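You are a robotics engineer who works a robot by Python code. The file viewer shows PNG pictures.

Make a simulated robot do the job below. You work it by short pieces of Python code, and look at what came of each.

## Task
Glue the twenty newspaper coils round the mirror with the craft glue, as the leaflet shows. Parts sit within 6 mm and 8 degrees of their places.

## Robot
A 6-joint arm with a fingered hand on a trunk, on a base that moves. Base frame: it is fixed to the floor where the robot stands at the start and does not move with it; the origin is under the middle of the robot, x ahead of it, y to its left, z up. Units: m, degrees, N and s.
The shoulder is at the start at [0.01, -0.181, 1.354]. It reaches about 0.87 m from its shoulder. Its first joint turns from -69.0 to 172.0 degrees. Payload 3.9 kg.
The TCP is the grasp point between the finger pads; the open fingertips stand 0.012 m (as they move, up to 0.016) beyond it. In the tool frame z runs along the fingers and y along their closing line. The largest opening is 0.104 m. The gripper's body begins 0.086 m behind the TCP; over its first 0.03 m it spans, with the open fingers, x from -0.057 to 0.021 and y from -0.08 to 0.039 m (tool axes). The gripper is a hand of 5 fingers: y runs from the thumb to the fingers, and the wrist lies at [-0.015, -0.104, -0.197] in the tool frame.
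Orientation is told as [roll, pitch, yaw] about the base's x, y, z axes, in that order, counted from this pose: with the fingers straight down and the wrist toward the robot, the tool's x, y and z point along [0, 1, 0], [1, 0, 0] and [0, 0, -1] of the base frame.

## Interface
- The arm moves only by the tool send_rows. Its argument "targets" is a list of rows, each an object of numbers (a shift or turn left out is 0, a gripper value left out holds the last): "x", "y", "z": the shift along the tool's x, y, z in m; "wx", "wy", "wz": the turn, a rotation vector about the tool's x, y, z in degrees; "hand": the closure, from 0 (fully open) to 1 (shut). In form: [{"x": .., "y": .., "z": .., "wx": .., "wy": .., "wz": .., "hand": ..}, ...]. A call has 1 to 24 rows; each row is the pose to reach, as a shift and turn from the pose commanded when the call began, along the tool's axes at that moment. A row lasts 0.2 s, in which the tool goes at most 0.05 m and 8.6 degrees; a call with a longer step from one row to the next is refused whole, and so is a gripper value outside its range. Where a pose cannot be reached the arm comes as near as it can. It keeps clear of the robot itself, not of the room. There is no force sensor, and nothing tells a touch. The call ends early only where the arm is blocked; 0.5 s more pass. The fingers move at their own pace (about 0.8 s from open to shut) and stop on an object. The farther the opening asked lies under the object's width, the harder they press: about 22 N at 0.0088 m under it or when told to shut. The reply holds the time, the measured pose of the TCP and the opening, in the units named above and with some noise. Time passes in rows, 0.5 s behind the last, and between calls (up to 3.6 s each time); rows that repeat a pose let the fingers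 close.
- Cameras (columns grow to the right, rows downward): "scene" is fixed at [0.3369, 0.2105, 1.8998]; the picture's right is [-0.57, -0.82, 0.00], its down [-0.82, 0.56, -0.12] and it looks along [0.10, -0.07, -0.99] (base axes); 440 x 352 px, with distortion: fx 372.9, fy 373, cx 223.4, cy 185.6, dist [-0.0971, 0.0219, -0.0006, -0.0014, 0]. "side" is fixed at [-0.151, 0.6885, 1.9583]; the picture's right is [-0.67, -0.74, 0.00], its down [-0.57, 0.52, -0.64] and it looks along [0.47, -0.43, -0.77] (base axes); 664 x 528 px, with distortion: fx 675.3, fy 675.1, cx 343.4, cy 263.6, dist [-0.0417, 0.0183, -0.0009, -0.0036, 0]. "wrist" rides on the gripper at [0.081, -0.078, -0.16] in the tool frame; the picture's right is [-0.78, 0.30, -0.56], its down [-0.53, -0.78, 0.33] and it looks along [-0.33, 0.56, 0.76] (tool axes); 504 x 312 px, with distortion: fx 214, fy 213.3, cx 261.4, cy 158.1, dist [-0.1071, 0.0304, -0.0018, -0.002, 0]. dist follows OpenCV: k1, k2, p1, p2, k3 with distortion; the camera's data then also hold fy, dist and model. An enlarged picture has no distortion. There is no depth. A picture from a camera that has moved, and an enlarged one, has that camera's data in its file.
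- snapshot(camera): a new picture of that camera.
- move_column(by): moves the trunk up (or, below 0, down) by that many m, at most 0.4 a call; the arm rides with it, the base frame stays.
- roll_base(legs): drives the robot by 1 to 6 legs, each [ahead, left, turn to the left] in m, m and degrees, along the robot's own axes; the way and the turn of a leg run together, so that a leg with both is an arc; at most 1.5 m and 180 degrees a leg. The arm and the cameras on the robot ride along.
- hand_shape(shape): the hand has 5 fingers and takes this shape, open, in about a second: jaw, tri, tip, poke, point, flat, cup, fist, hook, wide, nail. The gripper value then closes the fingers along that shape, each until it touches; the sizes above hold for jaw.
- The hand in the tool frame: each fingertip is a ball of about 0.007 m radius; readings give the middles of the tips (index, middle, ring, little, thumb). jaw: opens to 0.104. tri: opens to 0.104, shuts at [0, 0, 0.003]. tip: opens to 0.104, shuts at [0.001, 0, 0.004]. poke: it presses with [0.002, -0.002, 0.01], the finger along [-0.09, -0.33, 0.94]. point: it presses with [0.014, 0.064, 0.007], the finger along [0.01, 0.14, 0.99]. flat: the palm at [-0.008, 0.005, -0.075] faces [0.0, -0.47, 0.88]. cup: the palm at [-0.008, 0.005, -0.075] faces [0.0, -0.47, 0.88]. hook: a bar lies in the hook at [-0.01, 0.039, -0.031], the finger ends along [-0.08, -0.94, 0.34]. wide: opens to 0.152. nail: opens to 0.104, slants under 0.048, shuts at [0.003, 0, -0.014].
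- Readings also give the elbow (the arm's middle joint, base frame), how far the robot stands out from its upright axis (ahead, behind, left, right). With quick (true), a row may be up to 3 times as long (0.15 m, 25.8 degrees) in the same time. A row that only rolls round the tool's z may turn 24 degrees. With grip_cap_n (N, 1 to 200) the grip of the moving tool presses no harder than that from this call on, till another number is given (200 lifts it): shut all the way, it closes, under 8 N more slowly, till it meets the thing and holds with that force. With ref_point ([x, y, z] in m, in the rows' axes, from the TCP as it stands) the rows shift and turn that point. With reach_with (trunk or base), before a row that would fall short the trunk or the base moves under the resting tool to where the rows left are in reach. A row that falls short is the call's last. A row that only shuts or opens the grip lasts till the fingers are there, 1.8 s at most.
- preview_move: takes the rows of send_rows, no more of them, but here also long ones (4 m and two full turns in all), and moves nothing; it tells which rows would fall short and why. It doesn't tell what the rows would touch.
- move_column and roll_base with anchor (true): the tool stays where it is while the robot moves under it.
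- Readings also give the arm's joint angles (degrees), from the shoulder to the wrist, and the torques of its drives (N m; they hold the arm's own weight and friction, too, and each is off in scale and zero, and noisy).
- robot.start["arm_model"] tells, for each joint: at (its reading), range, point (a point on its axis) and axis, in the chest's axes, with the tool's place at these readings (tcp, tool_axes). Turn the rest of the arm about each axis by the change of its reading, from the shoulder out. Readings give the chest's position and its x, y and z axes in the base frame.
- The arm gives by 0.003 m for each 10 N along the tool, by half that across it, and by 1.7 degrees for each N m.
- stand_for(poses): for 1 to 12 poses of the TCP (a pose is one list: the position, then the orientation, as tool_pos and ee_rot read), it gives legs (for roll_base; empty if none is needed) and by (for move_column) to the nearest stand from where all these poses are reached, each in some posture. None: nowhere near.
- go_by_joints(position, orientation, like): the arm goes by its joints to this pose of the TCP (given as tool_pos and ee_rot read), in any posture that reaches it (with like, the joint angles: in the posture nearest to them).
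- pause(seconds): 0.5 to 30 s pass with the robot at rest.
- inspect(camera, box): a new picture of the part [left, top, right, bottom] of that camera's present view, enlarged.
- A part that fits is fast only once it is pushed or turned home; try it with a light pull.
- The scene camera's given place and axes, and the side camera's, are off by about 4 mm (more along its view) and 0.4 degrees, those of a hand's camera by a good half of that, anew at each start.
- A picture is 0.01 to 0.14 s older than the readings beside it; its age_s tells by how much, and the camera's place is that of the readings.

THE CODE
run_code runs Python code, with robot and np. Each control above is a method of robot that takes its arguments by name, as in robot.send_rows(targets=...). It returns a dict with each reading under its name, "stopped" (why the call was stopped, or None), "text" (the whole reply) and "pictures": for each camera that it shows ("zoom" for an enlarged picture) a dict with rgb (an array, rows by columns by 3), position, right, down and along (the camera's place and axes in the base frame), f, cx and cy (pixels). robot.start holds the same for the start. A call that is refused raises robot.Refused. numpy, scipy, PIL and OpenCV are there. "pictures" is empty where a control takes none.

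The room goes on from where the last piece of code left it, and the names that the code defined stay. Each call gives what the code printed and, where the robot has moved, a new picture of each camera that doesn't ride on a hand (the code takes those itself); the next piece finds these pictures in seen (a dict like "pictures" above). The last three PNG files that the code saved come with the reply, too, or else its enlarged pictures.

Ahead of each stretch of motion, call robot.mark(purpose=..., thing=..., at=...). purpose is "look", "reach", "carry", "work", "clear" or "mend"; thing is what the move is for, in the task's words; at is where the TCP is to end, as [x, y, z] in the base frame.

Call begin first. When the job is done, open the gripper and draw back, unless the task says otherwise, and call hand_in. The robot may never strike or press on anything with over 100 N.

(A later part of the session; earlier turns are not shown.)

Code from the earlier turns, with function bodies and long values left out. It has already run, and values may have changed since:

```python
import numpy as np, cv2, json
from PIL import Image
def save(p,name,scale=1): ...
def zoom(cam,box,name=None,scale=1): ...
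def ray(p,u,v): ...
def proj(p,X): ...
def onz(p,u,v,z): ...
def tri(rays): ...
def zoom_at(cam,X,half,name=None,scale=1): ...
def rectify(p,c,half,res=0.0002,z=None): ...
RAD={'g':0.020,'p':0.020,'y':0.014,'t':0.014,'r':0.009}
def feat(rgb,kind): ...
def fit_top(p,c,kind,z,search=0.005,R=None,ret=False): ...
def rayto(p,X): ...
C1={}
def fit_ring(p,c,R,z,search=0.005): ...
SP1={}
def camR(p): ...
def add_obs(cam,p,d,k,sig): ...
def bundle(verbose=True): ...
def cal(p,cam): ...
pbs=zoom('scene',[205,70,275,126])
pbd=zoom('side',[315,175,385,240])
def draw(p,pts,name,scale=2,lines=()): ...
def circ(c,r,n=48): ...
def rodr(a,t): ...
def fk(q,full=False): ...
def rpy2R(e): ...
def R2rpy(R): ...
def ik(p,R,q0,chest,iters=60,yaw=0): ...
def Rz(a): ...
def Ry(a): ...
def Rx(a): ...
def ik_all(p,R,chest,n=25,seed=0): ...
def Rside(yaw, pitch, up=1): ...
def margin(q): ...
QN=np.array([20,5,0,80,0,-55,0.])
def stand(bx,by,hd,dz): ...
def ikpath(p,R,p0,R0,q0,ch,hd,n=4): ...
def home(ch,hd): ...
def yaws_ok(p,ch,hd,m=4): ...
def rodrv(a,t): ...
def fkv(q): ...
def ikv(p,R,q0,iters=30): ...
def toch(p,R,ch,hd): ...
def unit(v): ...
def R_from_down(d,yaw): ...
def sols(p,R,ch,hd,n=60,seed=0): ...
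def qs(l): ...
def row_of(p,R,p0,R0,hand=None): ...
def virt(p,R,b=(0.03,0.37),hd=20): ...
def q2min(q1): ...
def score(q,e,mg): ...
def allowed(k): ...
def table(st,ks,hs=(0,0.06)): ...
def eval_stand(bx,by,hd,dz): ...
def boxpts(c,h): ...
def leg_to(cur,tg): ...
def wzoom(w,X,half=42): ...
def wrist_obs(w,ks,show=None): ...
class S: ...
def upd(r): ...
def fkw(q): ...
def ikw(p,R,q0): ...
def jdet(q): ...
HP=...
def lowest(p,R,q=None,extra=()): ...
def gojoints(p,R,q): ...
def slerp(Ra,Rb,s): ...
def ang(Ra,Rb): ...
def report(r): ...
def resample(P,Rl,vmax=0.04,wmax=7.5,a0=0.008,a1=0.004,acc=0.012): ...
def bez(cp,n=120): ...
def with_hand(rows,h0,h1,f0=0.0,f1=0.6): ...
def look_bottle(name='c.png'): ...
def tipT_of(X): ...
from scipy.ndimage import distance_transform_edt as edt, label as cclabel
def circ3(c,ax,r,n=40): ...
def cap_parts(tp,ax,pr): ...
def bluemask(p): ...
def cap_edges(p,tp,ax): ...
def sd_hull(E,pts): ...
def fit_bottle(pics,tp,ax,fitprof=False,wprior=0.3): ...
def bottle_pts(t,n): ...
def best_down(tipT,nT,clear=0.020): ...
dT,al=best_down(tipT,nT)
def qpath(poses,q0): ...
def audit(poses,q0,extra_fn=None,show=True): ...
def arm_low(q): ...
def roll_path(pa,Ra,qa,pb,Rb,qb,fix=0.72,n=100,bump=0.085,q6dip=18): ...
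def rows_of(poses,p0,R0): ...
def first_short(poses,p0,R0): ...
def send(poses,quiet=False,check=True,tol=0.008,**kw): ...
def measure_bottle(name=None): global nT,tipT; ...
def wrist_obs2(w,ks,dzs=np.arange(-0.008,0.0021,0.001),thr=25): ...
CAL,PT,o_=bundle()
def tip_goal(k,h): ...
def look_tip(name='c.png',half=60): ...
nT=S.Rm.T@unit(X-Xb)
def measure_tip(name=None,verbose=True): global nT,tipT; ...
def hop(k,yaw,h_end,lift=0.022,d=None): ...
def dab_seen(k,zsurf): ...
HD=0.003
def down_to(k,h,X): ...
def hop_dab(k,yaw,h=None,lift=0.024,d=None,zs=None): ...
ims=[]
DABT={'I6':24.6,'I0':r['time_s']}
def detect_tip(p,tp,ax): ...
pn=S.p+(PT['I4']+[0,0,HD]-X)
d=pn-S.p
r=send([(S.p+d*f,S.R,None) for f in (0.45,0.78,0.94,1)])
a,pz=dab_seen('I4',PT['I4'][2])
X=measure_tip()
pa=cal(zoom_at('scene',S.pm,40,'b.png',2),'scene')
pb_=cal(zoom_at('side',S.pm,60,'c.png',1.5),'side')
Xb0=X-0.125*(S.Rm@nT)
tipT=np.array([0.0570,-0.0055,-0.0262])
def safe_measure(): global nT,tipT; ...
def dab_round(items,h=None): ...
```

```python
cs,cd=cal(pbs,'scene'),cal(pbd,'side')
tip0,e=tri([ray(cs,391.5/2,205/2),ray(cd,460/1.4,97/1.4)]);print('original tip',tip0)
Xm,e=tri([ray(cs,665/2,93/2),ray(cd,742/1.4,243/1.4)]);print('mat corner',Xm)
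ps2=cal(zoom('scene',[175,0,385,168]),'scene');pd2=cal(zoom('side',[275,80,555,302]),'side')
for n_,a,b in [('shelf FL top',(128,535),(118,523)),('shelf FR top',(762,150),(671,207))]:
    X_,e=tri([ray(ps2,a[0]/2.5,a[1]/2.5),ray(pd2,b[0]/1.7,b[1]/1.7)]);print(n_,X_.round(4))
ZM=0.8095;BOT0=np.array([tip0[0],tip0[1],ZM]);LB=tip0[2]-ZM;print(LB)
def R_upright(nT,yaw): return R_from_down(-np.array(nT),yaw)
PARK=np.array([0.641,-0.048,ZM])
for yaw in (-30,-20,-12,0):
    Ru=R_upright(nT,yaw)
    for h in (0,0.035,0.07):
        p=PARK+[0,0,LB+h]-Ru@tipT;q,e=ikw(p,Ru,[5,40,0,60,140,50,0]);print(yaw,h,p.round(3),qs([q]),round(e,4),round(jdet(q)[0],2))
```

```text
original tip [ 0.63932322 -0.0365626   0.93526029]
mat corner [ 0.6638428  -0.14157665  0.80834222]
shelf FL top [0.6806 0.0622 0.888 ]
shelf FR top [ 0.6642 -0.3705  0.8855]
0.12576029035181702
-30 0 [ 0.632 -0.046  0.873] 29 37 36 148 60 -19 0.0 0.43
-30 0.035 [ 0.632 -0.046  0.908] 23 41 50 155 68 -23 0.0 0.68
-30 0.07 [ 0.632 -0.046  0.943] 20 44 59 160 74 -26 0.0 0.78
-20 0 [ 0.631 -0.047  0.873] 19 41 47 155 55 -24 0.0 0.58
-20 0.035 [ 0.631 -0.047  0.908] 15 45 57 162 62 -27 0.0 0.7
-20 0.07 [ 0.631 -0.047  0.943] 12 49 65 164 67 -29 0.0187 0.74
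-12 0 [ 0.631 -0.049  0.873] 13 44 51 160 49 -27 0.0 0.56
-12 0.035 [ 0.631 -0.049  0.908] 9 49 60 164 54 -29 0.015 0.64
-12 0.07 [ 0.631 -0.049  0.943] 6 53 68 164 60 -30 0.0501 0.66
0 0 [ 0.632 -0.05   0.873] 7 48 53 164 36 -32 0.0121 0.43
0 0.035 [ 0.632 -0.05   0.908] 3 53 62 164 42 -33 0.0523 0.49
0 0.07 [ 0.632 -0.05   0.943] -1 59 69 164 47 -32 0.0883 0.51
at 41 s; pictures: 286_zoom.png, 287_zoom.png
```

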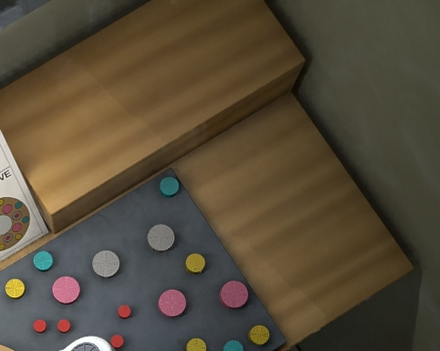

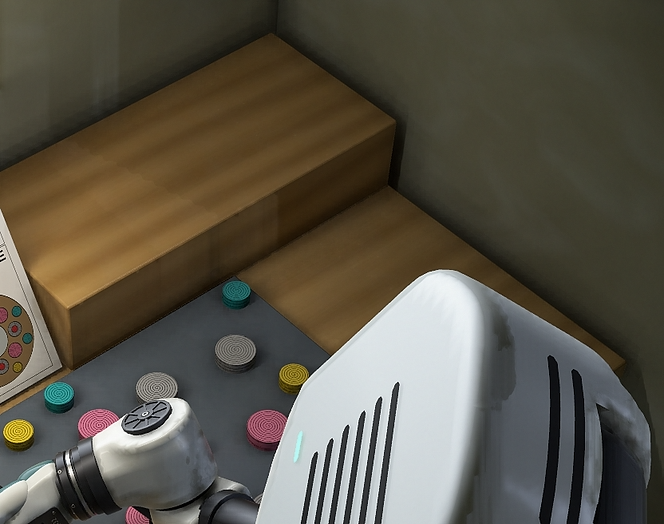

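```python
def unroll(pb,Rb,qb,lift=0.028):
    pa=S.p+[0,0,lift];qa,_=ikw(pa,S.R,S.q)
    P,Rl=roll_path(pb,Rb,qb,pa,S.R,qa,bump=0.10,q6dip=10,fix=0.8)
    P=P[::-1];Rl=Rl[::-1]
    P=np.vstack([np.linspace(S.p,pa,12)[:-1],P]);Rl=[S.R]*11+Rl
    for wm in np.arange(9,14,0.3):
        rows=resample(P,Rl,vmax=0.045,wmax=wm,a0=0.014,a1=0.012,acc=0.025)
        if len(rows)<=24: break
    return rows
n_guess=unit([np.cos(np.radians(30)),nT[1],-np.sin(np.radians(30))])
Ru=R_upright(n_guess,-25);pu=PARK+[-0.008,0,LB+0.035]-Ru@tipT
qu,e=ikw(pu,Ru,[15,40,0,55,150,60,-20]);print(qs([qu]),e)
rows=unroll(pu,Ru,qu)
audit(rows,S.q,lambda p,R:((p+R@tipT).round(3),(p+R@(tipT-nT*LB)).round(3)))
o=qpath(rows,S.q);print(len(rows),min(arm_low(q) for q,e in o))
print(first_short(rows,S.p,S.R)[1][:150])
```

```text
17 42 55 153 64 -18 1.0834913351964283e-08
[0.588 0.303 0.889] 5 32 53 -61 54 -21 e0.0000 dq 6 low 0.852 det 0.80 q2m 35 (array([0.556, 0.272, 0.844]), array([0.634, 0.333, 0.921]))
[0.59  0.295 0.907] 2 32 56 -50 52 -22 e0.0000 dq 10 low 0.848 det 0.78 q2m 32 (array([0.556, 0.272, 0.858]), array([0.638, 0.316, 0.943]))
[0.591 0.285 0.923] 0 31 59 -40 50 -24 e0.0000 dq 10 low 0.843 det 0.75 q2m 28 (array([0.556, 0.272, 0.872]), array([0.64 , 0.296, 0.963]))
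[0.591 0.274 0.939] -2 30 62 -29 48 -26 e0.0000 dq 10 low 0.841 det 0.72 q2m 28 (array([0.556, 0.272, 0.887]), array([0.641, 0.276, 0.979]))
[0.591 0.263 0.953] -4 29 65 -18 46 -28 e0.0000 dq 10 low 0.841 det 0.68 q2m 27 (array([0.556, 0.272, 0.901]), array([0.64 , 0.255, 0.993]))
[0.59  0.253 0.966] -6 28 69 -7 45 -31 e0.0000 dq 10 low 0.843 det 0.64 q2m 26 (array([0.557, 0.271, 0.916]), array([0.639, 0.235, 1.004]))
[0.589 0.238 0.977] -7 27 72 4 44 -34 e0.0000 dq 11 low 0.848 det 0.60 q2m 25 (array([0.558, 0.267, 0.93 ]), array([0.636, 0.212, 1.012]))
[0.589 0.221 0.986] -8 27 75 15 44 -36 e0.0000 dq 11 low 0.854 det 0.57 q2m 24 (array([0.56 , 0.258, 0.944]), array([0.634, 0.186, 1.016]))
[0.589 0.202 0.992] -9 27 77 26 46 -38 e0.0000 dq 10 low 0.863 det 0.56 q2m 24 (array([0.562, 0.247, 0.957]), array([0.631, 0.16 , 1.017]))
[0.59  0.181 0.997] -9 27 78 36 48 -39 e0.0000 dq 10 low 0.873 det 0.57 q2m 25 (array([0.566, 0.232, 0.969]), array([0.629, 0.133, 1.014]))
[0.59  0.158 0.998] -9 28 79 45 50 -39 e0.0000 dq 9 low 0.882 det 0.59 q2m 25 (array([0.57 , 0.215, 0.979]), array([0.627, 0.106, 1.009]))
[0.592 0.135 0.998] -8 28 79 54 53 -38 e0.0000 dq 8 low 0.879 det 0.62 q2m 26 (array([0.575, 0.195, 0.987]), array([0.625, 0.08 , 1.   ]))
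[0.594 0.112 0.996] -7 29 78 62 56 -36 e0.0000 dq 8 low 0.876 det 0.66 q2m 26 (array([0.58 , 0.173, 0.994]), array([0.624, 0.056, 0.99 ]))
[0.596 0.089 0.991] -5 29 77 70 58 -34 e0.0000 dq 8 low 0.875 det 0.69 q2m 27 (array([0.585, 0.151, 0.999]), array([0.623, 0.033, 0.977]))
[0.598 0.067 0.985] -4 30 75 78 61 -31 e0.0000 dq 8 low 0.875 det 0.72 q2m 28 (array([0.591, 0.127, 1.002]), array([0.623, 0.012, 0.963]))
[0.601 0.046 0.977] -2 31 74 87 62 -29 e0.0000 dq 8 low 0.877 det 0.74 q2m 29 (array([0.597, 0.103, 1.004]), array([ 0.624, -0.006,  0.947]))
[0.605 0.026 0.968] 1 32 72 95 64 -26 e0.0000 dq 8 low 0.881 det 0.76 q2m 30 (array([0.603, 0.078, 1.003]), array([ 0.625, -0.022,  0.931]))
[0.608 0.008 0.959] 3 33 70 104 65 -23 e0.0000 dq 8 low 0.887 det 0.77 q2m 34 (array([0.608, 0.055, 1.001]), array([ 0.627, -0.035,  0.915]))
[ 0.612 -0.008  0.948] 5 35 68 113 65 -21 e0.0000 dq 8 low 0.896 det 0.78 q2m 39 (array([0.614, 0.031, 0.997]), array([ 0.63 , -0.045,  0.899]))
[ 0.616 -0.022  0.938] 8 36 65 122 66 -20 e0.0000 dq 9 low 0.903 det 0.78 q2m 42 (array([0.619, 0.009, 0.992]), array([ 0.633, -0.052,  0.884]))
[ 0.62  -0.033  0.927] 11 38 62 131 65 -18 e0.0000 dq 9 low 0.901 det 0.76 q2m 45 (array([ 0.624, -0.011,  0.986]), array([ 0.636, -0.056,  0.869]))
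[ 0.624 -0.042  0.917] 14 40 59 141 65 -18 e0.0000 dq 9 low 0.890 det 0.74 q2m 47 (array([ 0.629, -0.029,  0.979]), array([ 0.639, -0.057,  0.857]))
[ 0.627 -0.047  0.91 ] 16 41 56 149 64 -18 e0.0000 dq 7 low 0.883 det 0.72 q2m 49 (array([ 0.631, -0.042,  0.973]), array([ 0.642, -0.055,  0.848]))
[ 0.629 -0.049  0.907] 17 42 55 153 64 -18 e0.0000 dq 4 low 0.881 det 0.71 q2m 50 (array([ 0.633, -0.048,  0.97 ]), array([ 0.643, -0.053,  0.845]))
24 0.8535644244835034
every row is in reach
fingertips at the last pose, as now bent (base frame): [[0.628, -0.07, 0.912], [0.62, -0.065, 0.897], [0.568, -0.015, 0.918], [0
at 41 s; pictures: scene, side
```

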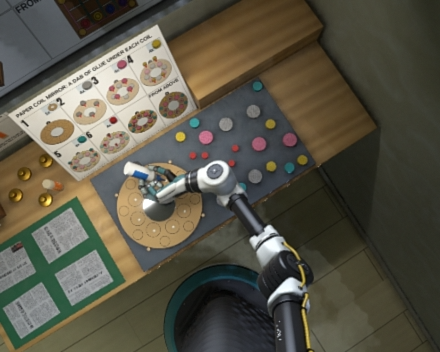

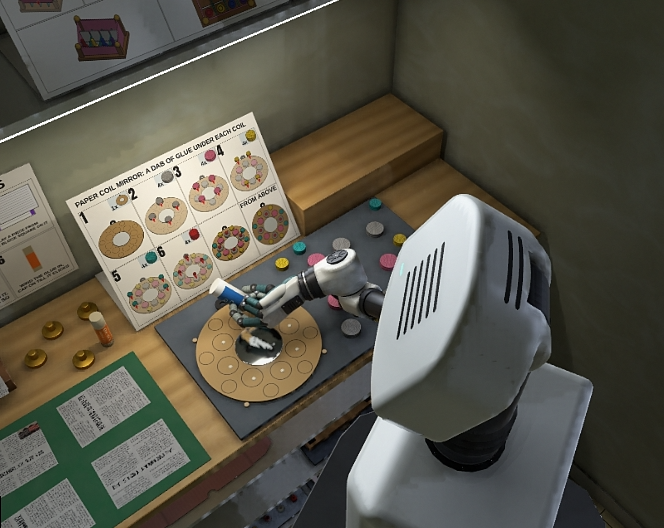

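```python
pu=PARK+[-0.016,0,LB+0.035]-Ru@tipT;qu,e=ikw(pu,Ru,qu)
rows=unroll(pu,Ru,qu,lift=0.042);o=qpath(rows,S.q);print(len(rows),min(arm_low(q) for q,e in o),min(lowest(*x)[0] for x in rows),max(q[4] for q,e in o))
robot.mark(purpose='carry',thing='craft glue back to the mat',at=(PARK+[0,0,0.063]).round(4).tolist())
r=send(rows,quick=True);print(r['fingertips'])
def measure_upright(show=True):
    tp=S.pm+S.Rm@tipT;ax=S.Rm@nT
    w=robot.snapshot(camera='wrist')['pictures']['wrist']
    pics=[cal(zoom_at('scene',tp-[0,0,0.04],36),'scene'),cal(zoom_at('side',tp-[0,0,0.05],55),'side'),cal(wzoom(w,tp-ax*0.03,85),'wrist')]
    t,n,_,e=fit_bottle(pics,tp,ax);t,n,_,e=fit_bottle(pics,t,n)
    print('tip',t.round(4),'axis',n.round(3),'tool',tipT_of(t).round(4),(S.Rm.T@n).round(3),'fit',round(e,2))
    if show:
        for p,nm,s in zip(pics,'abc',(2,1.5,2)): draw(p,bottle_pts(t,n),nm+'.png',s)
    return t,n
t,n=measure_upright()
```

```text
24 0.8617208115475258 0.8516370034276592 154.59510318562766
t 46.2 stop None p [ 0.622  -0.0481  0.9072] err [ 1.3  0.8 -0.2] [ 0.1 -0.1  0. ] open 0.0279 q 14 43 59 155 66 -18
[[0.0091, 0.019, 0.0042], [-0.0084, 0.0194, 0.004], [-0.0256, -0.0046, -0.0651], [-0.0367, -0.0061, -0.0707], [-0.0002, -0.026, 0.0038]]
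tip [ 0.6248 -0.0463  0.9698] axis [-0.077  0.048  0.996] tool [ 0.055  -0.0049 -0.0297] [ 0.818 -0.043 -0.574] fit 0.26
at 46 s; pictures: scene, side, a.png, b.png, c.png
```

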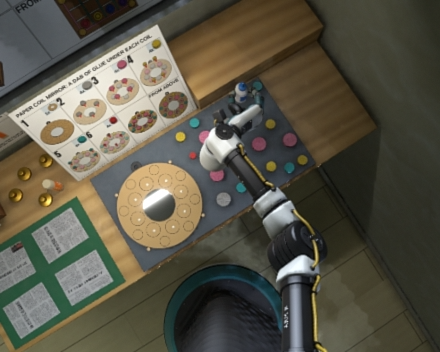

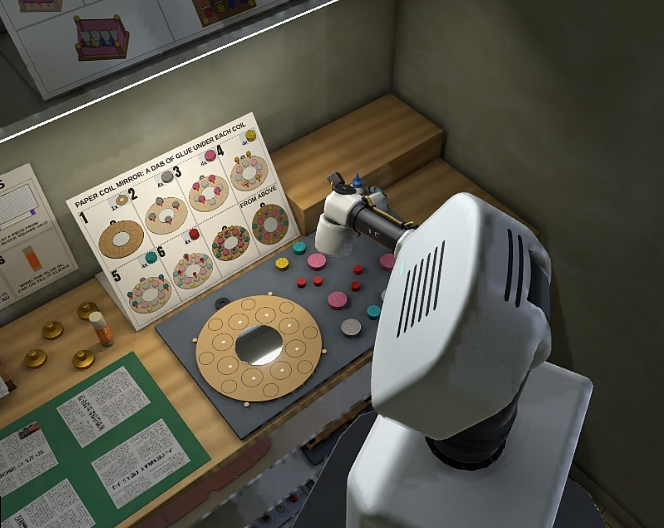

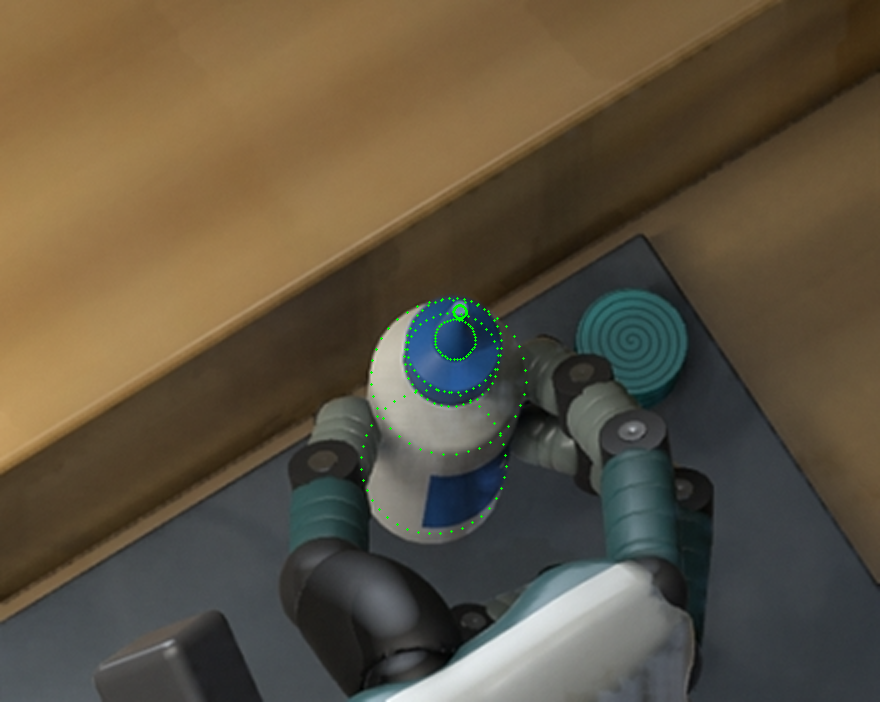

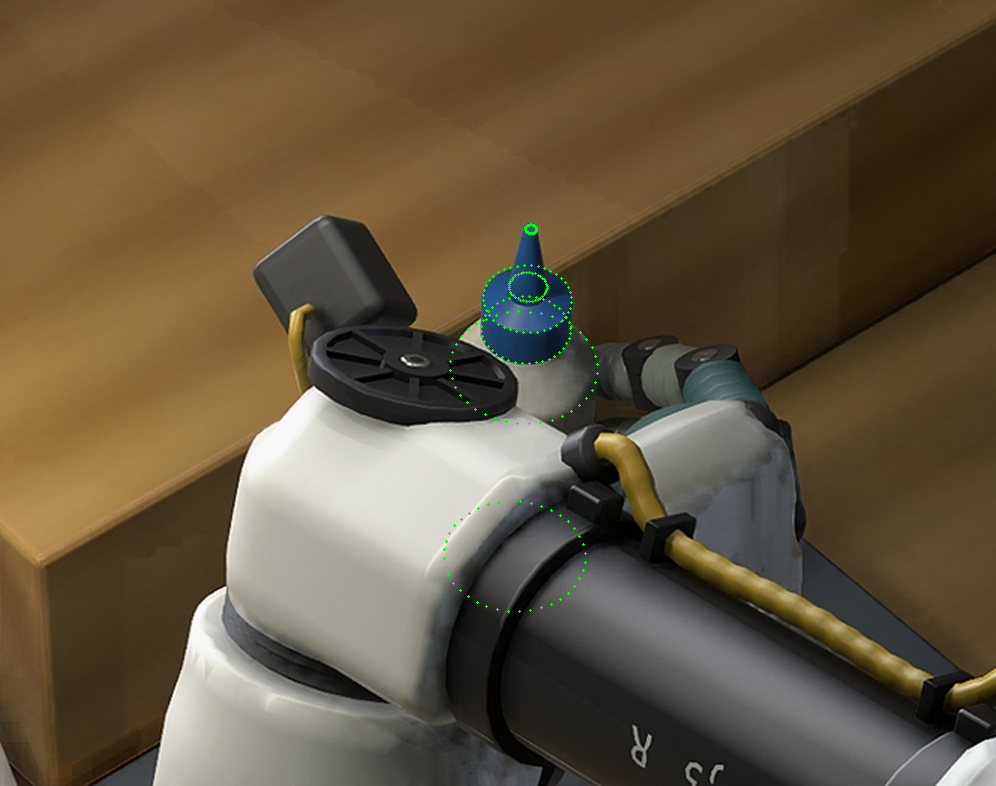

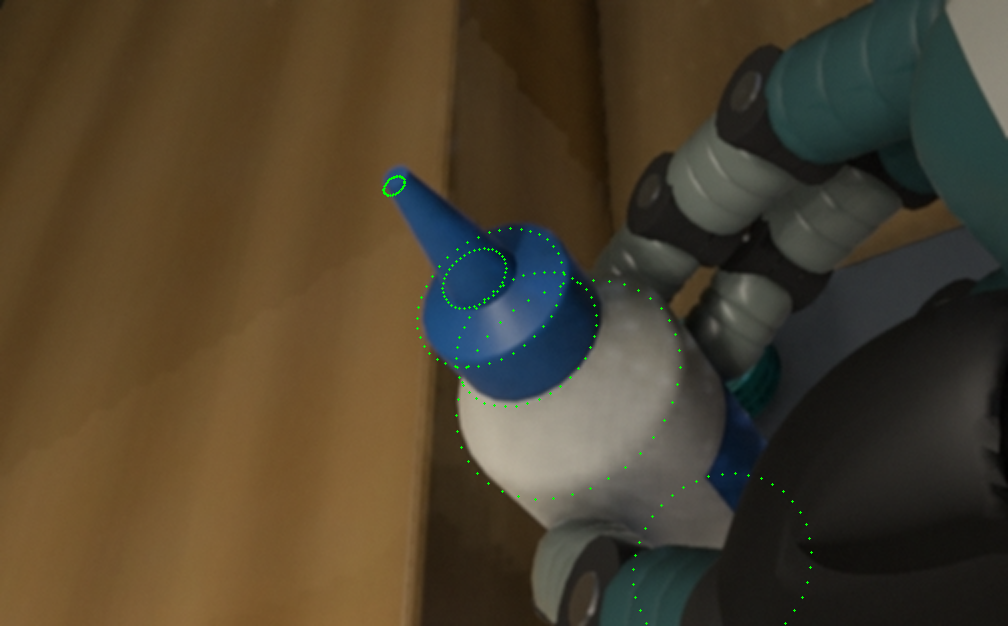

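```python
tipT=tipT_of(t);nT=unit([0.829,-0.04,-0.558])
Ru=R_upright(nT,-25);pu=PARK+[0,0,LB-0.0005]-Ru@tipT
P=bez([S.p,pu+[0,0,0.02],pu]);s=np.clip(np.linspace(0,1.4,len(P)),0,1)
rows=resample(P,[slerp(S.R,Ru,x) for x in s],vmax=0.015,a0=0.006,a1=0.0015,acc=0.006)
audit(rows,S.q)
r=send(rows)
t,n=measure_upright(False)
assert abs(t[2]-(ZM+LB))<0.002 and n[2]>0.996
robot.mark(purpose='clear',thing='craft glue',at=(S.p+[-0.08,0.03,0.06]).round(4).tolist())
r=send([(S.p,S.R,0.4)],check=False);print(r['fingertips'])
t,n=measure_upright()
```

```text
[ 0.626 -0.048  0.901] 17 42 55 154 64 -19 e0.0000 dq 4 low 0.875 det 0.71 q2m 50 
[ 0.631 -0.048  0.89 ] 20 41 49 153 62 -20 e0.0000 dq 5 low 0.866 det 0.64 q2m 49 
[ 0.634 -0.047  0.881] 23 40 45 152 60 -21 e0.0000 dq 4 low 0.858 det 0.58 q2m 49 
[ 0.634 -0.047  0.875] 24 39 42 151 58 -20 e0.0000 dq 2 low 0.852 det 0.53 q2m 48 
[ 0.634 -0.047  0.872] 25 39 41 150 57 -19 e0.0000 dq 1 low 0.849 det 0.51 q2m 48 
t 47.4 stop None p [ 0.6343 -0.0481  0.8731] err [-0.2 -0.7  0.7] [-0. -0.  0.] open 0.028 q 24 39 42 150 58 -20
tip [ 0.643  -0.0474  0.9362] axis [-0.009  0.008  1.   ] tool [ 0.0563 -0.007  -0.0289] [ 0.823 -0.043 -0.567] fit 0.3
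t 49.4 stop None p [ 0.6347 -0.0485  0.8731] err [ 0.2 -1.1  0.7] [-0.  -0.   0.1] open 0.0635 q 24 39 43 151 58 -20
[[0.0089, 0.0382, 0.0041], [-0.0098, 0.0387, 0.004], [-0.0249, -0.007, -0.0561], [-0.0362, -0.0081, -0.0623], [0.0001, -0.0399, 0.0033]]
tip [ 0.643  -0.0474  0.936 ] axis [-0.01   0.007  1.   ] tool [ 0.0559 -0.0072 -0.0292] [ 0.822 -0.042 -0.567] fit 0.27
at 49 s; pictures: scene, side, a.png, b.png, c.png
```

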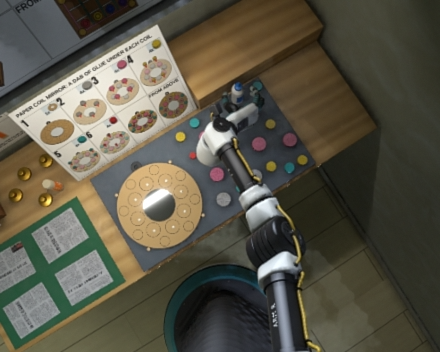

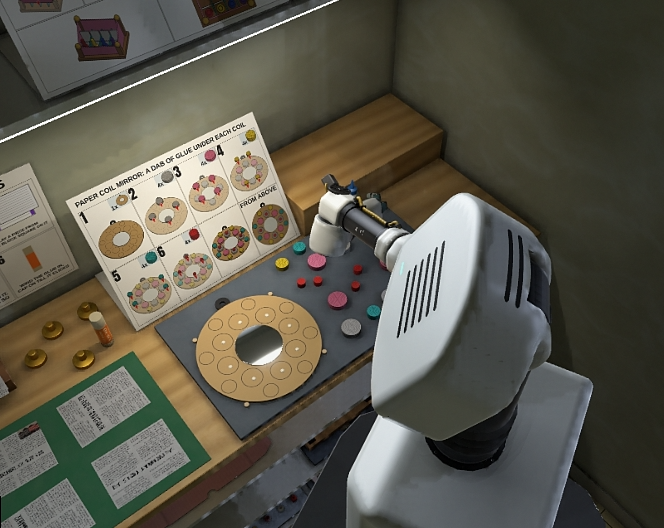

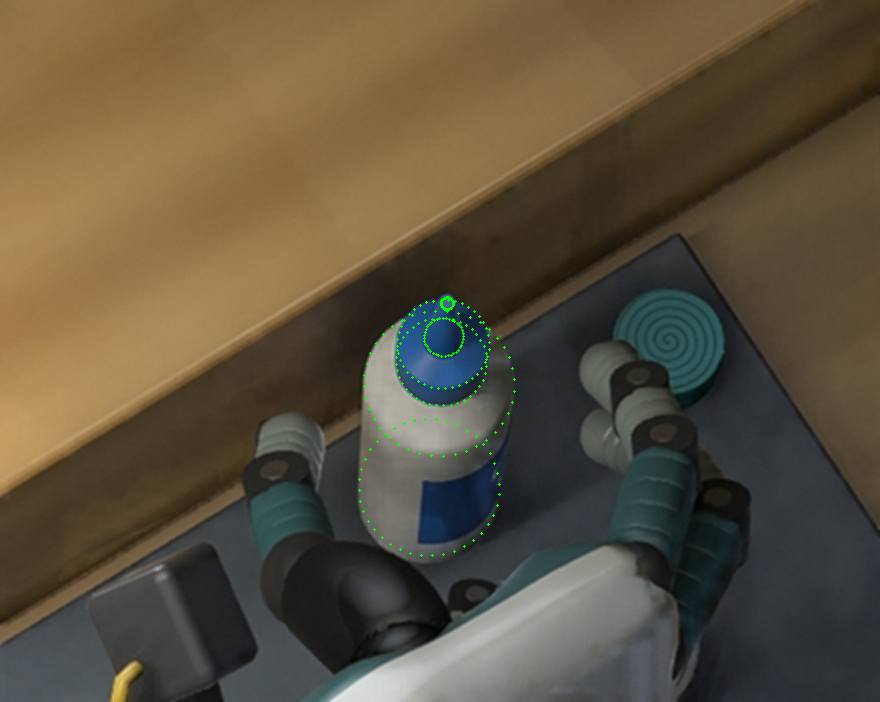

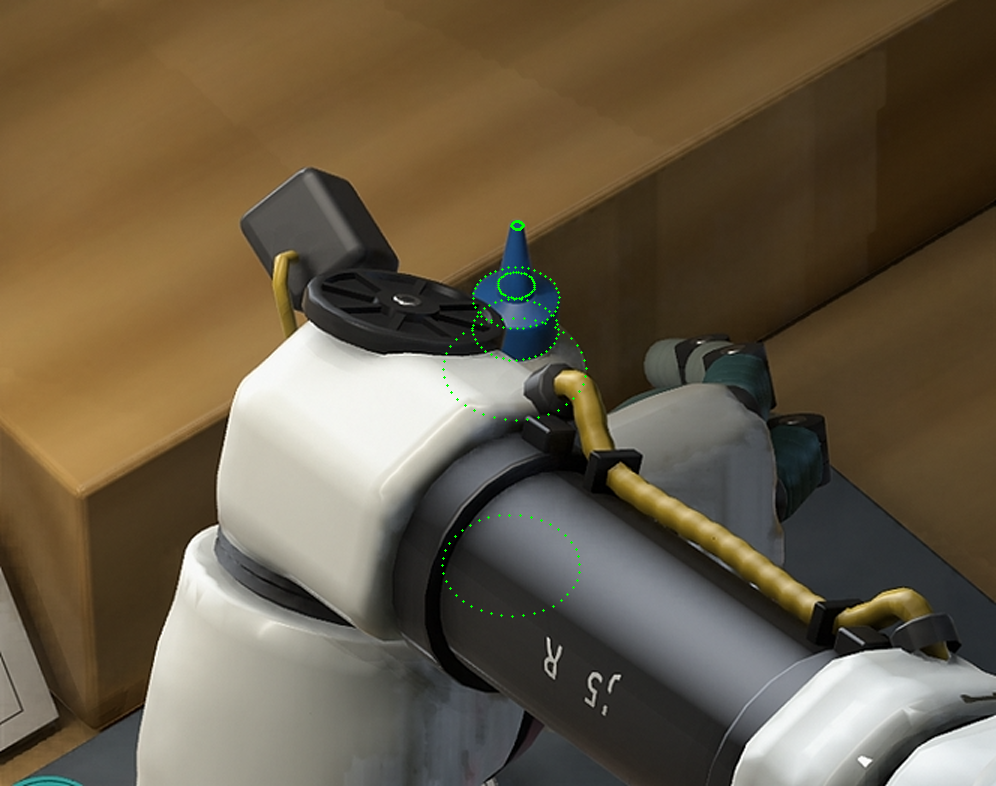

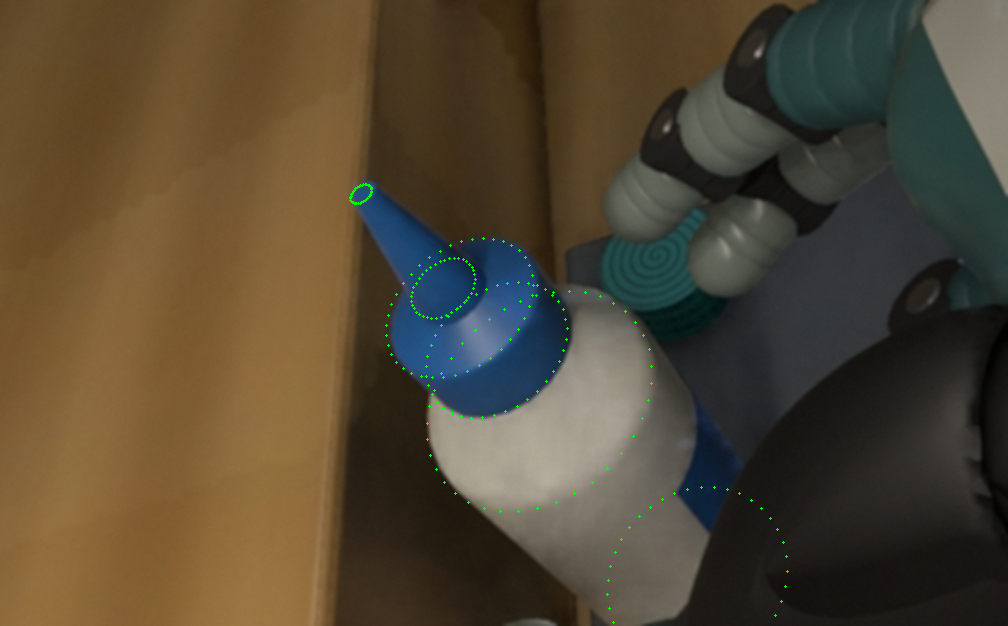

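```python
BOTP=np.array([0.6435,-0.048,ZM]);ZB=PT['I0'][2];ZC=PT['g1'][2]
def bottle_clear(p,R):
    X=(R@HP[:,:3].T).T+p;d=np.linalg.norm(X[:,:2]-BOTP[:2],axis=1)
    rr=np.interp(X[:,2]-HP[:,3]*0.7-ZM,[0.078,0.09,0.1,0.126,0.127],[0.018,0.011,0.011,0.002,-1]);return (d-rr-HP[:,3]).min()
f25=np.array([np.cos(np.radians(-25)),np.sin(np.radians(-25)),0])
Rr=Rside(-18,22,1);pr_=S.p-f25*0.085+[0,0,0.045]
P=bez([S.p,S.p-f25*0.05+[0,0,0.012],pr_]);s=np.linspace(0,1,len(P))**2
back=resample(P,[slerp(S.R,Rr,x) for x in s],vmax=0.035,a0=0.012,a1=0.015)
qr=audit(back,S.q,lambda p,R:round(bottle_clear(p,R),3))
Rt=rpy2R([0,0,-10]);pt_=PT['g1']+[0,0,0.09];qt,e=ikw(pt_,Rt,QN);print(qs([qt]),e)
for s in np.linspace(0,1,11):
    q=qr+(qt-qr)*s;p,R=fkw(q);print(round(s,1),p.round(3),np.round(lowest(p,R)[0],3),round(arm_low(q),3),round(bottle_clear(p,R),3))
```

```text
[ 0.621 -0.041  0.876] 19 40 50 153 62 -20 e0.0000 dq 7 low 0.853 det 0.66 q2m 48 0.034
[ 0.601 -0.032  0.885] 10 42 62 156 67 -18 e0.0000 dq 11 low 0.860 det 0.79 q2m 48 0.046
[ 0.579 -0.022  0.898] 2 44 73 156 70 -14 e0.0000 dq 10 low 0.870 det 0.83 q2m 43 0.065
[ 0.565 -0.015  0.91 ] -4 45 80 153 71 -9 e0.0000 dq 6 low 0.878 det 0.81 q2m 42 0.076
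[ 0.557 -0.011  0.917] -7 45 83 151 72 -6 e0.0000 dq 3 low 0.884 det 0.79 q2m 43 0.085
-45 63 121 3 -53 85 2.9075513078566366e-06
0.0 [ 0.557 -0.011  0.917] 0.884 0.921 0.085
0.1 [0.593 0.017 0.967] 0.924 0.933 0.094
0.2 [0.609 0.07  1.002] 0.944 0.942 1.054
0.3 [0.604 0.132 1.015] 0.954 0.952 1.105
0.4 [0.581 0.191 1.008] 0.968 0.966 1.167
0.5 [0.544 0.233 0.983] 0.956 0.974 1.206
0.6 [0.502 0.253 0.951] 0.933 0.98 0.514
0.7 [0.464 0.249 0.92 ] 0.903 0.986 0.27
0.8 [0.434 0.227 0.899] 0.878 0.995 0.269
0.9 [0.418 0.195 0.896] 0.876 1.008 0.258
1.0 [0.414 0.162 0.912] 0.9 1.022 0.238
at 49 s; pictures: none, as the robot has not moved
```

```python
r=send(with_hand(back,0.4,0.46,0.5,1.0),grip_cap_n=8)
robot.mark(purpose='reach',thing='grey coil',at=(PT['g1']+[0,0,0.001]).round(4).tolist())
r=gojoints(pt_,Rt,qt);print(r['fingertips'],r['opening'])
w=robot.snapshot(camera='wrist')['pictures']['wrist']
draw(cal(w,'wrist'),[circ(PT[k],RAD[k[0]]) for k in C1]+[circ(PT[k],0.0205 if k[0]=='I' else 0.0145) for k in SP1],'c.png',2.5);
```

```text
t 51.5 stop None p [ 0.5568 -0.0119  0.9171] err [-0.6 -0.4 -0.3] [ 0.2 -0.2  0.1] open 0.0563 q -8 46 84 151 72 -6
t 56.8 stopped None err [-1.5 -0.9 -0.9] [ 0.2 -0.  -0.3] -44 62 121 3 -54 84
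[[0.009, 0.035, 0.0035], [-0.0093, 0.0347, 0.0041], [-0.0252, -0.0071, -0.056], [-0.0375, -0.0081, -0.062], [-0.0002, -0.0356, 0.0024]] 0.0563
at 57 s; pictures: scene, side, c.png
```

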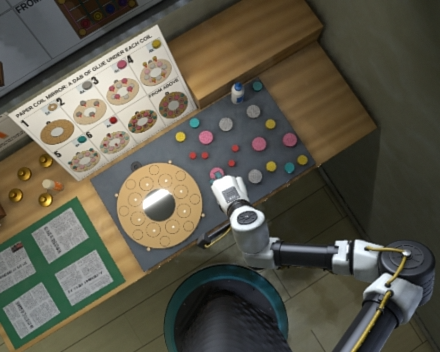

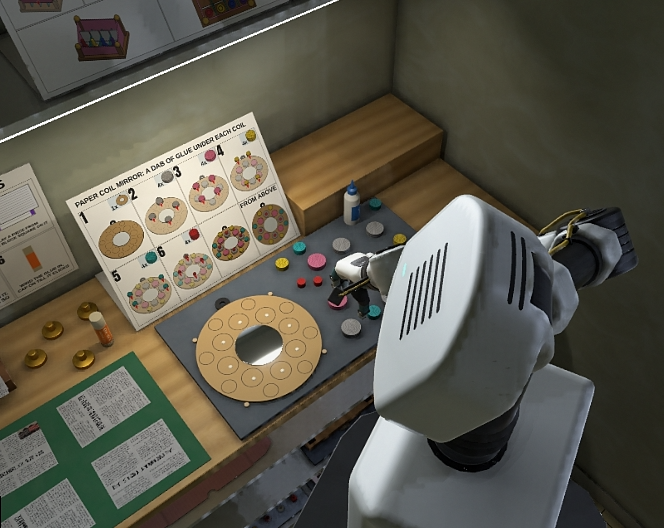

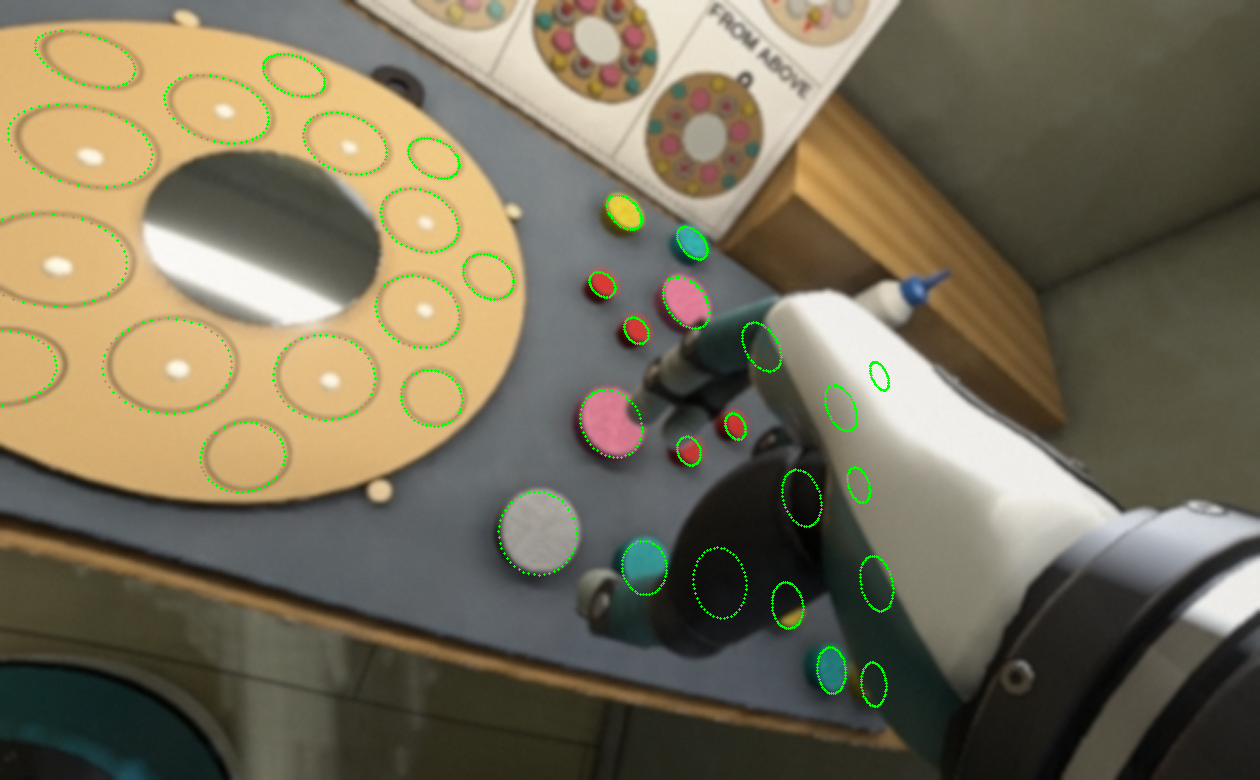

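```python
wrist_obs(w,['g1','r1','r2','y1','I5','I6','O5','O6','I7','I4','I0','I2'])
CAL,PT,o_=bundle();ZB=PT['I0'][2];ZC=PT['g1'][2];ZM=ZB-0.006
print({k:PT[k].round(4).tolist() for k in ('I0','I4','I6','g1','g4')})
HG=0.0135
pk=np.array([*PT['g1'][:2],ZM+HG])
P=bez([S.p,pk+[0,0,0.04],pk])
rows=[(p,R,None) for p,R in resample(P,[S.R]*len(P),vmax=0.03,a0=0.012,a1=0.002,acc=0.012)]
print([round(x[0][2],4) for x in rows])
r=send(rows)
def look_coil(name,half=50):
    w=robot.snapshot(camera='wrist')['pictures']['wrist']
    return cal(wzoom(w,S.pm,half),'wrist')
pz=look_coil('a.png');draw(pz,[circ(PT['g1'],0.02),circ([*PT['g1'][:2],ZM],0.02),(S.Rm@np.array(r['fingertips']).T).T+S.pm],'a.png')
zoom_at('side',PT['g1'],40,'b.png',1.5);
```

```text
g1 [ 1.5 -1.4  0. ] 0.02 12.0
r1 [ 1.4 -1.5  0. ] 0.009 13.5
r2 [ 1.5 -1.5  0. ] 0.0091 13.0
y1 [ 1.2 -1.4  0. ] 0.0141 14.3
I5 [ 1.3 -1.5  0. ] 0.0205 100.0
I6 [ 1.  -1.5  0. ] 0.0205 100.0
O5 [ 1.2 -1.4  0. ] 0.0145 100.0
O6 [ 1.2 -1.7  0. ] 0.0144 100.0
I7 [ 1.  -1.5  0. ] 0.0205 100.0
I4 [ 1.4 -1.7  0. ] 0.0205 100.0
I0 [ 0.9 -1.7  0. ] 0.0206 100.0
I2 [ 1.  -2.2  0. ] 0.0205 100.0
scene [ 1.5 -1.3 -0.7] [ 0.13 -0.26  0.21]
side [-0.3  1.2 -2.1] [-0.15 -0.21 -0.36]
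wrist [2.  0.4 3.5] [ 0.1  -0.04  0.29]
z [0.8223 0.8151] sd [0.0002 0.0002 0.0003 0.0002 0.0003 0.0002] cost 68.6716105615204 113
{'I0': [0.5808, 0.3222, 0.8151], 'I4': [0.4333, 0.3285, 0.8151], 'I6': [0.5038, 0.2516, 0.8151], 'g1': [0.4139, 0.1618, 0.8223], 'g4': [0.5799, -0.0619, 0.8223]}
[np.float64(0.8971), np.float64(0.8737), np.float64(0.8526), np.float64(0.8371), np.float64(0.8271), np.float64(0.8226)]
t 58.3 stop None p [0.4141 0.1628 0.8219] err [ 0.2  1.  -0.7] [ 0.2 -0.  -0.2] open 0.0563 q -29 34 105 -1 -49 57
at 58 s; pictures: scene, side, a.png, b.png
```

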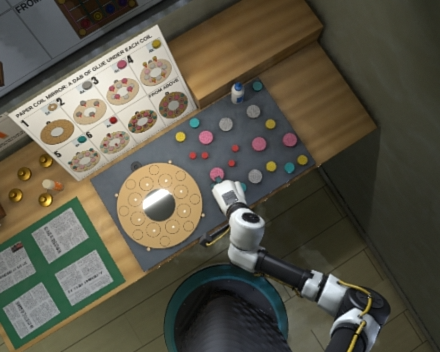

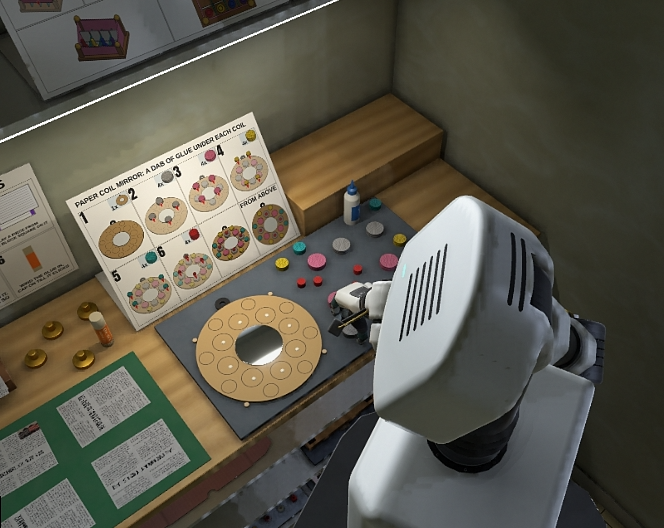

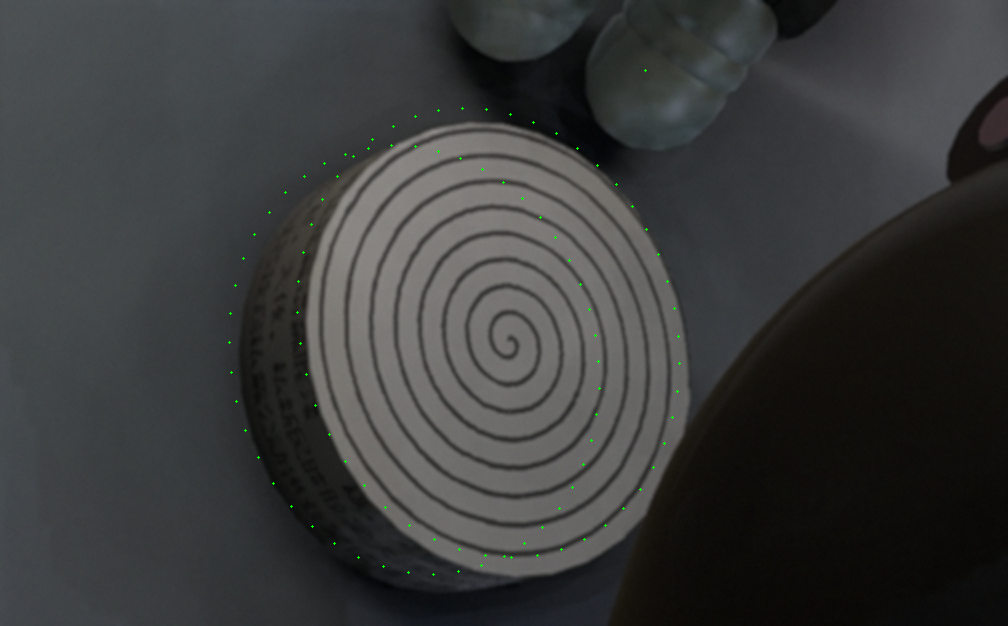

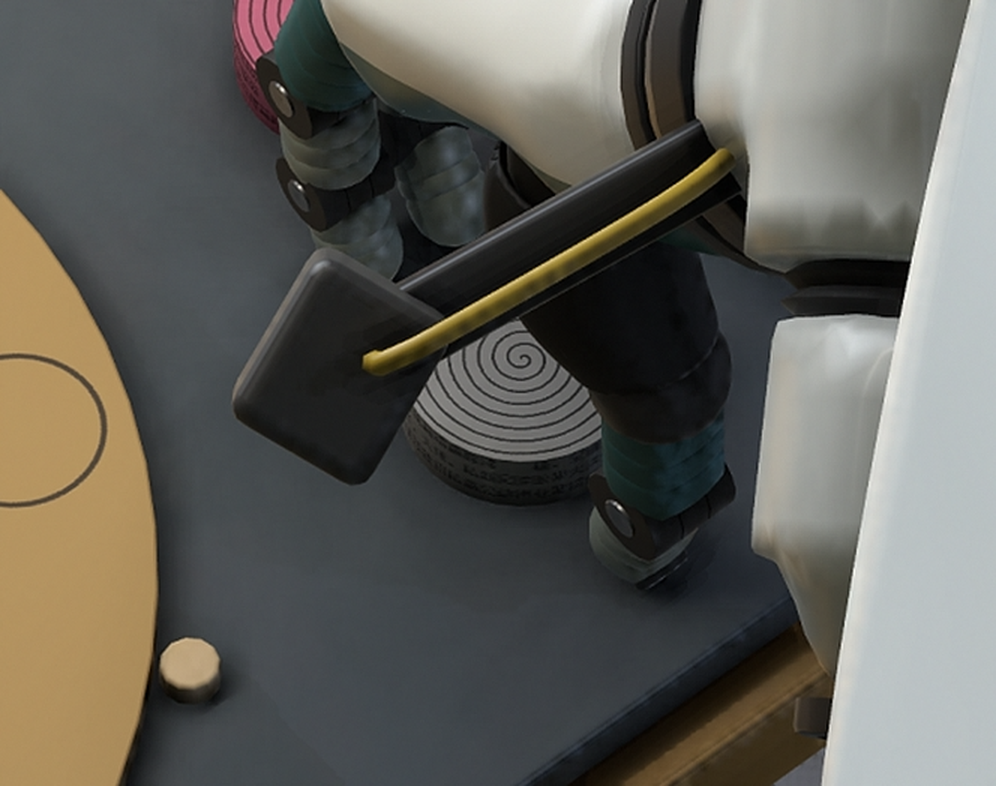

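```python
r=send([(S.p,S.R,0.8)],check=False,grip_cap_n=8);print(r['fingertips'])
def coil_in_hand(kind,ztop_guess,name=None,guess=None):
    pz=look_coil(None,52 if kind in 'gp' else 42)
    g=S.pm if guess is None else guess
    f=fit_top(pz,g,kind,ztop_guess,search=0.007)
    o=pz['position'];X=o+(f[0]-o)*(RAD[kind]/f[1])   # depth from the known radius
    if name: draw(pz,[circ(f[0],f[1])],name)
    return f,X,pz
f,X,pz=coil_in_hand('g',ZC,'a.png');print(f,X,'tool',tipT_of(f[0]).round(4),tipT_of(X).round(4))
```

```text
t 59.6 stop None p [0.4138 0.1629 0.8216] err [-0.1  1.1 -1. ] [ 0.2 -0.  -0.3] open 0.0331 q -29 34 105 -1 -49 57
[[0.008, 0.0223, 0.0045], [-0.0089, 0.0235, 0.0038], [-0.0257, -0.0066, -0.0615], [-0.0357, -0.0066, -0.0667], [0.0002, -0.0259, 0.0034]]
(array([0.4119584 , 0.16109658, 0.82225973]), np.float64(0.020016683185536798), np.float64(9.397454571533368)) [0.41190822 0.16117166 0.8223914 ] tool [-0.0021 -0.0015 -0.0007] [-0.002  -0.0016 -0.0008]
at 60 s; pictures: scene, side, a.png
```

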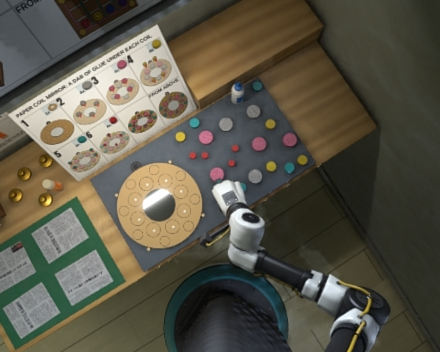

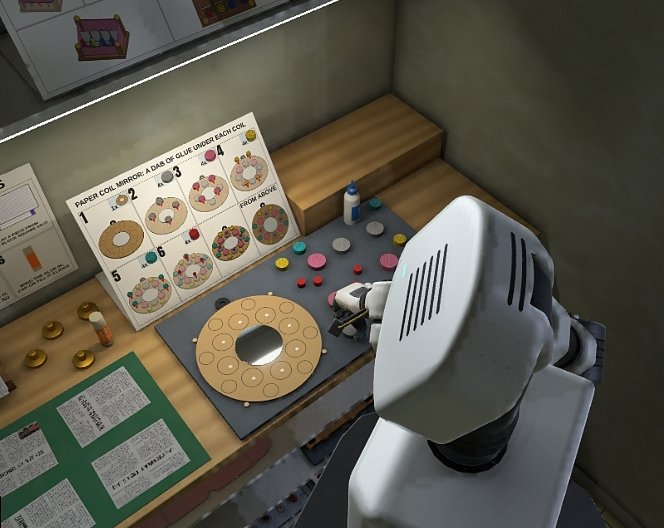

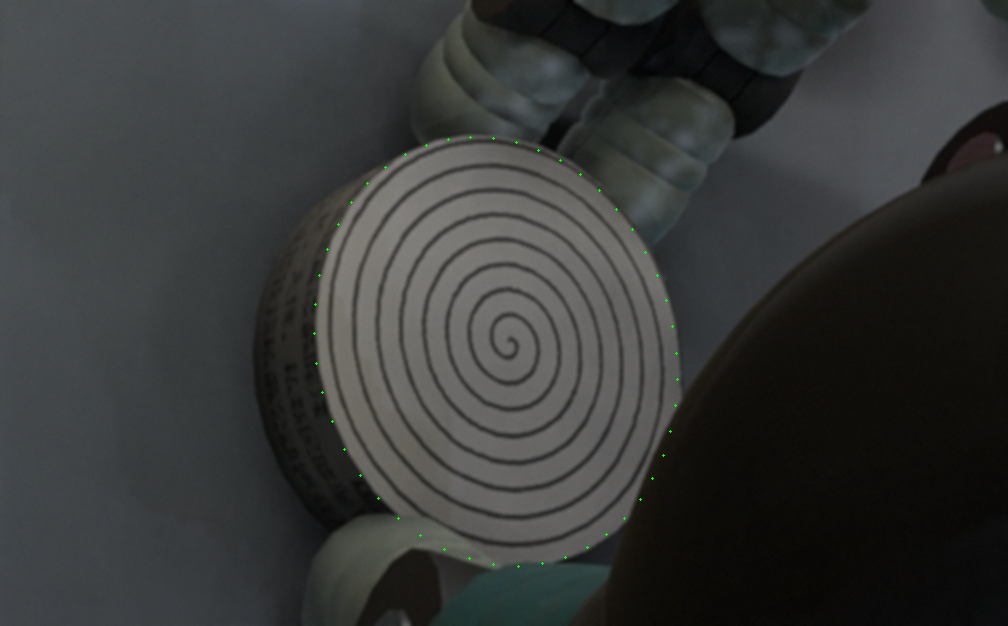

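```python
cT=tipT_of(f[0]);HC=ZC-ZM;print(HC)
def arc(pb,yaw_b,top=None,lift=0.055,vmax=0.045,a0=0.008,a1=0.003,via=None,yawwin=(0.12,0.85),Rb=None):
    Rb=rpy2R([0,0,yaw_b]) if Rb is None else Rb
    pa=S.p;top=max(pa[2],pb[2])+lift if top is None else top
    cp=[pa,[pa[0],pa[1],top],[pa[0],pa[1],top]]+([] if via is None else [[via[0],via[1],top]]*2)+[[pb[0],pb[1],top],[pb[0],pb[1],top],pb]
    P=bez(cp,160);s=np.clip((np.linspace(0,1,len(P))-yawwin[0])/(yawwin[1]-yawwin[0]),0,1);s=s*s*(3-2*s)*0.5+0.5*s
    Rl=[slerp(S.R,Rb,x) for x in s]
    for k in np.arange(1,1.6,0.05):
        rows=resample(P,Rl,vmax=vmax,wmax=8.2,a0=a0*k,a1=a1,acc=0.016*k)
        if len(rows)<=22: break
    return rows
def place_pose(k,yaw,h,zs=None):
    Rb=rpy2R([0,0,yaw]);zs=ZB if zs is None else zs
    return np.array([PT[k][0],PT[k][1],zs+HC+h])-Rb@cT
rows=arc(place_pose('I4',35,0.007),35);audit(rows,S.q)
robot.mark(purpose='carry',thing='grey coil',at=place_pose('I4',35,0).round(4).tolist())
r=send(rows);print(r['fingertips'])
def hover_check(kind,k,name=None,rings=None):
    g=S.pm+S.Rm@cT
    f,X,pz=coil_in_hand(kind,g[2],None,g)
    w=robot.snapshot(camera='wrist')['pictures']['wrist']
    print('coil tool',tipT_of(f[0]).round(4),'r',round(f[1],4),round(f[2],1))
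    offs=[]
    for kk in rings:
        pr=cal(wzoom(w,PT[kk],55),'wrist');Rr=0.0205 if kk[0]=='I' else 0.0145
        fr=fit_ring(pr,PT[kk],Rr,ZB,0.004);print('  ring',kk,((fr[0]-PT[kk])*1e3).round(1),round(fr[1],4),round(fr[2]))
        if fr[2]>50 and abs(fr[1]-Rr)<0.0005: offs.append(fr[0]-PT[kk])
    if name: draw(pz,[circ(f[0],f[1]),circ(PT[k],0.0205 if k[0]=='I' else 0.0145)],name)
    return f[0],(np.median(offs,0) if offs else np.zeros(3))
c,off=hover_check('g','I4','a.png',['I4','I3','O3','I2']);print(c,off)
```

```text
0.01317211343472613
[0.414 0.162 0.838] -31 37 108 0 -50 59 e0.0000 dq 3 low 0.826 det -0.36 q2m 35 
[0.415 0.17  0.866] -33 42 113 3 -52 61 e0.0000 dq 5 low 0.854 det -0.29 q2m 40 
[0.418 0.195 0.88 ] -32 43 117 7 -52 52 e0.0000 dq 8 low 0.868 det -0.27 q2m 40 
[0.421 0.227 0.885] -28 39 118 11 -54 39 e0.0000 dq 13 low 0.873 det -0.30 q2m 36 
[0.425 0.26  0.886] -23 33 119 15 -57 24 e0.0000 dq 14 low 0.874 det -0.35 q2m 30 
[0.429 0.292 0.883] -19 27 118 19 -60 11 e0.0000 dq 13 low 0.871 det -0.41 q2m 25 
[0.431 0.316 0.875] -15 23 116 22 -62 1 e0.0000 dq 10 low 0.863 det -0.47 q2m 21 
[0.433 0.329 0.859] -13 20 113 23 -61 -6 e0.0000 dq 6 low 0.847 det -0.53 q2m 18 
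[0.433 0.331 0.842] -13 18 110 23 -59 -8 e0.0000 dq 3 low 0.830 det -0.57 q2m 16 
[0.433 0.331 0.835] -12 18 108 23 -58 -9 e0.0000 dq 1 low 0.823 det -0.58 q2m 15 
t 62.8 stop None p [0.4346 0.3304 0.8352] err [ 1.3 -0.7  0.6] [-0.1 -0.1 -0. ] open 0.0331 q -12 18 109 22 -59 -9
[[0.008, 0.0223, 0.0045], [-0.0089, 0.0235, 0.0038], [-0.025, -0.0041, -0.0651], [-0.0376, -0.0049, -0.071], [0.0002, -0.0259, 0.0034]]
coil tool [-0.0008 -0.002  -0.0007] r 0.0199 7.2
  ring I4 [ 0.2 -1.9  0. ] 0.0205 13
  ring I3 [ 0.8 -1.9  0. ] 0.0207 73
  ring O3 [ 0.2 -2.   0. ] 0.0147 85
  ring I2 [ 1.2 -1.6  0. ] 0.0207 88
[0.43346124 0.32857992 0.83587073] [ 0.00076033 -0.00185521  0.        ]
at 63 s; pictures: scene, side, a.png
```

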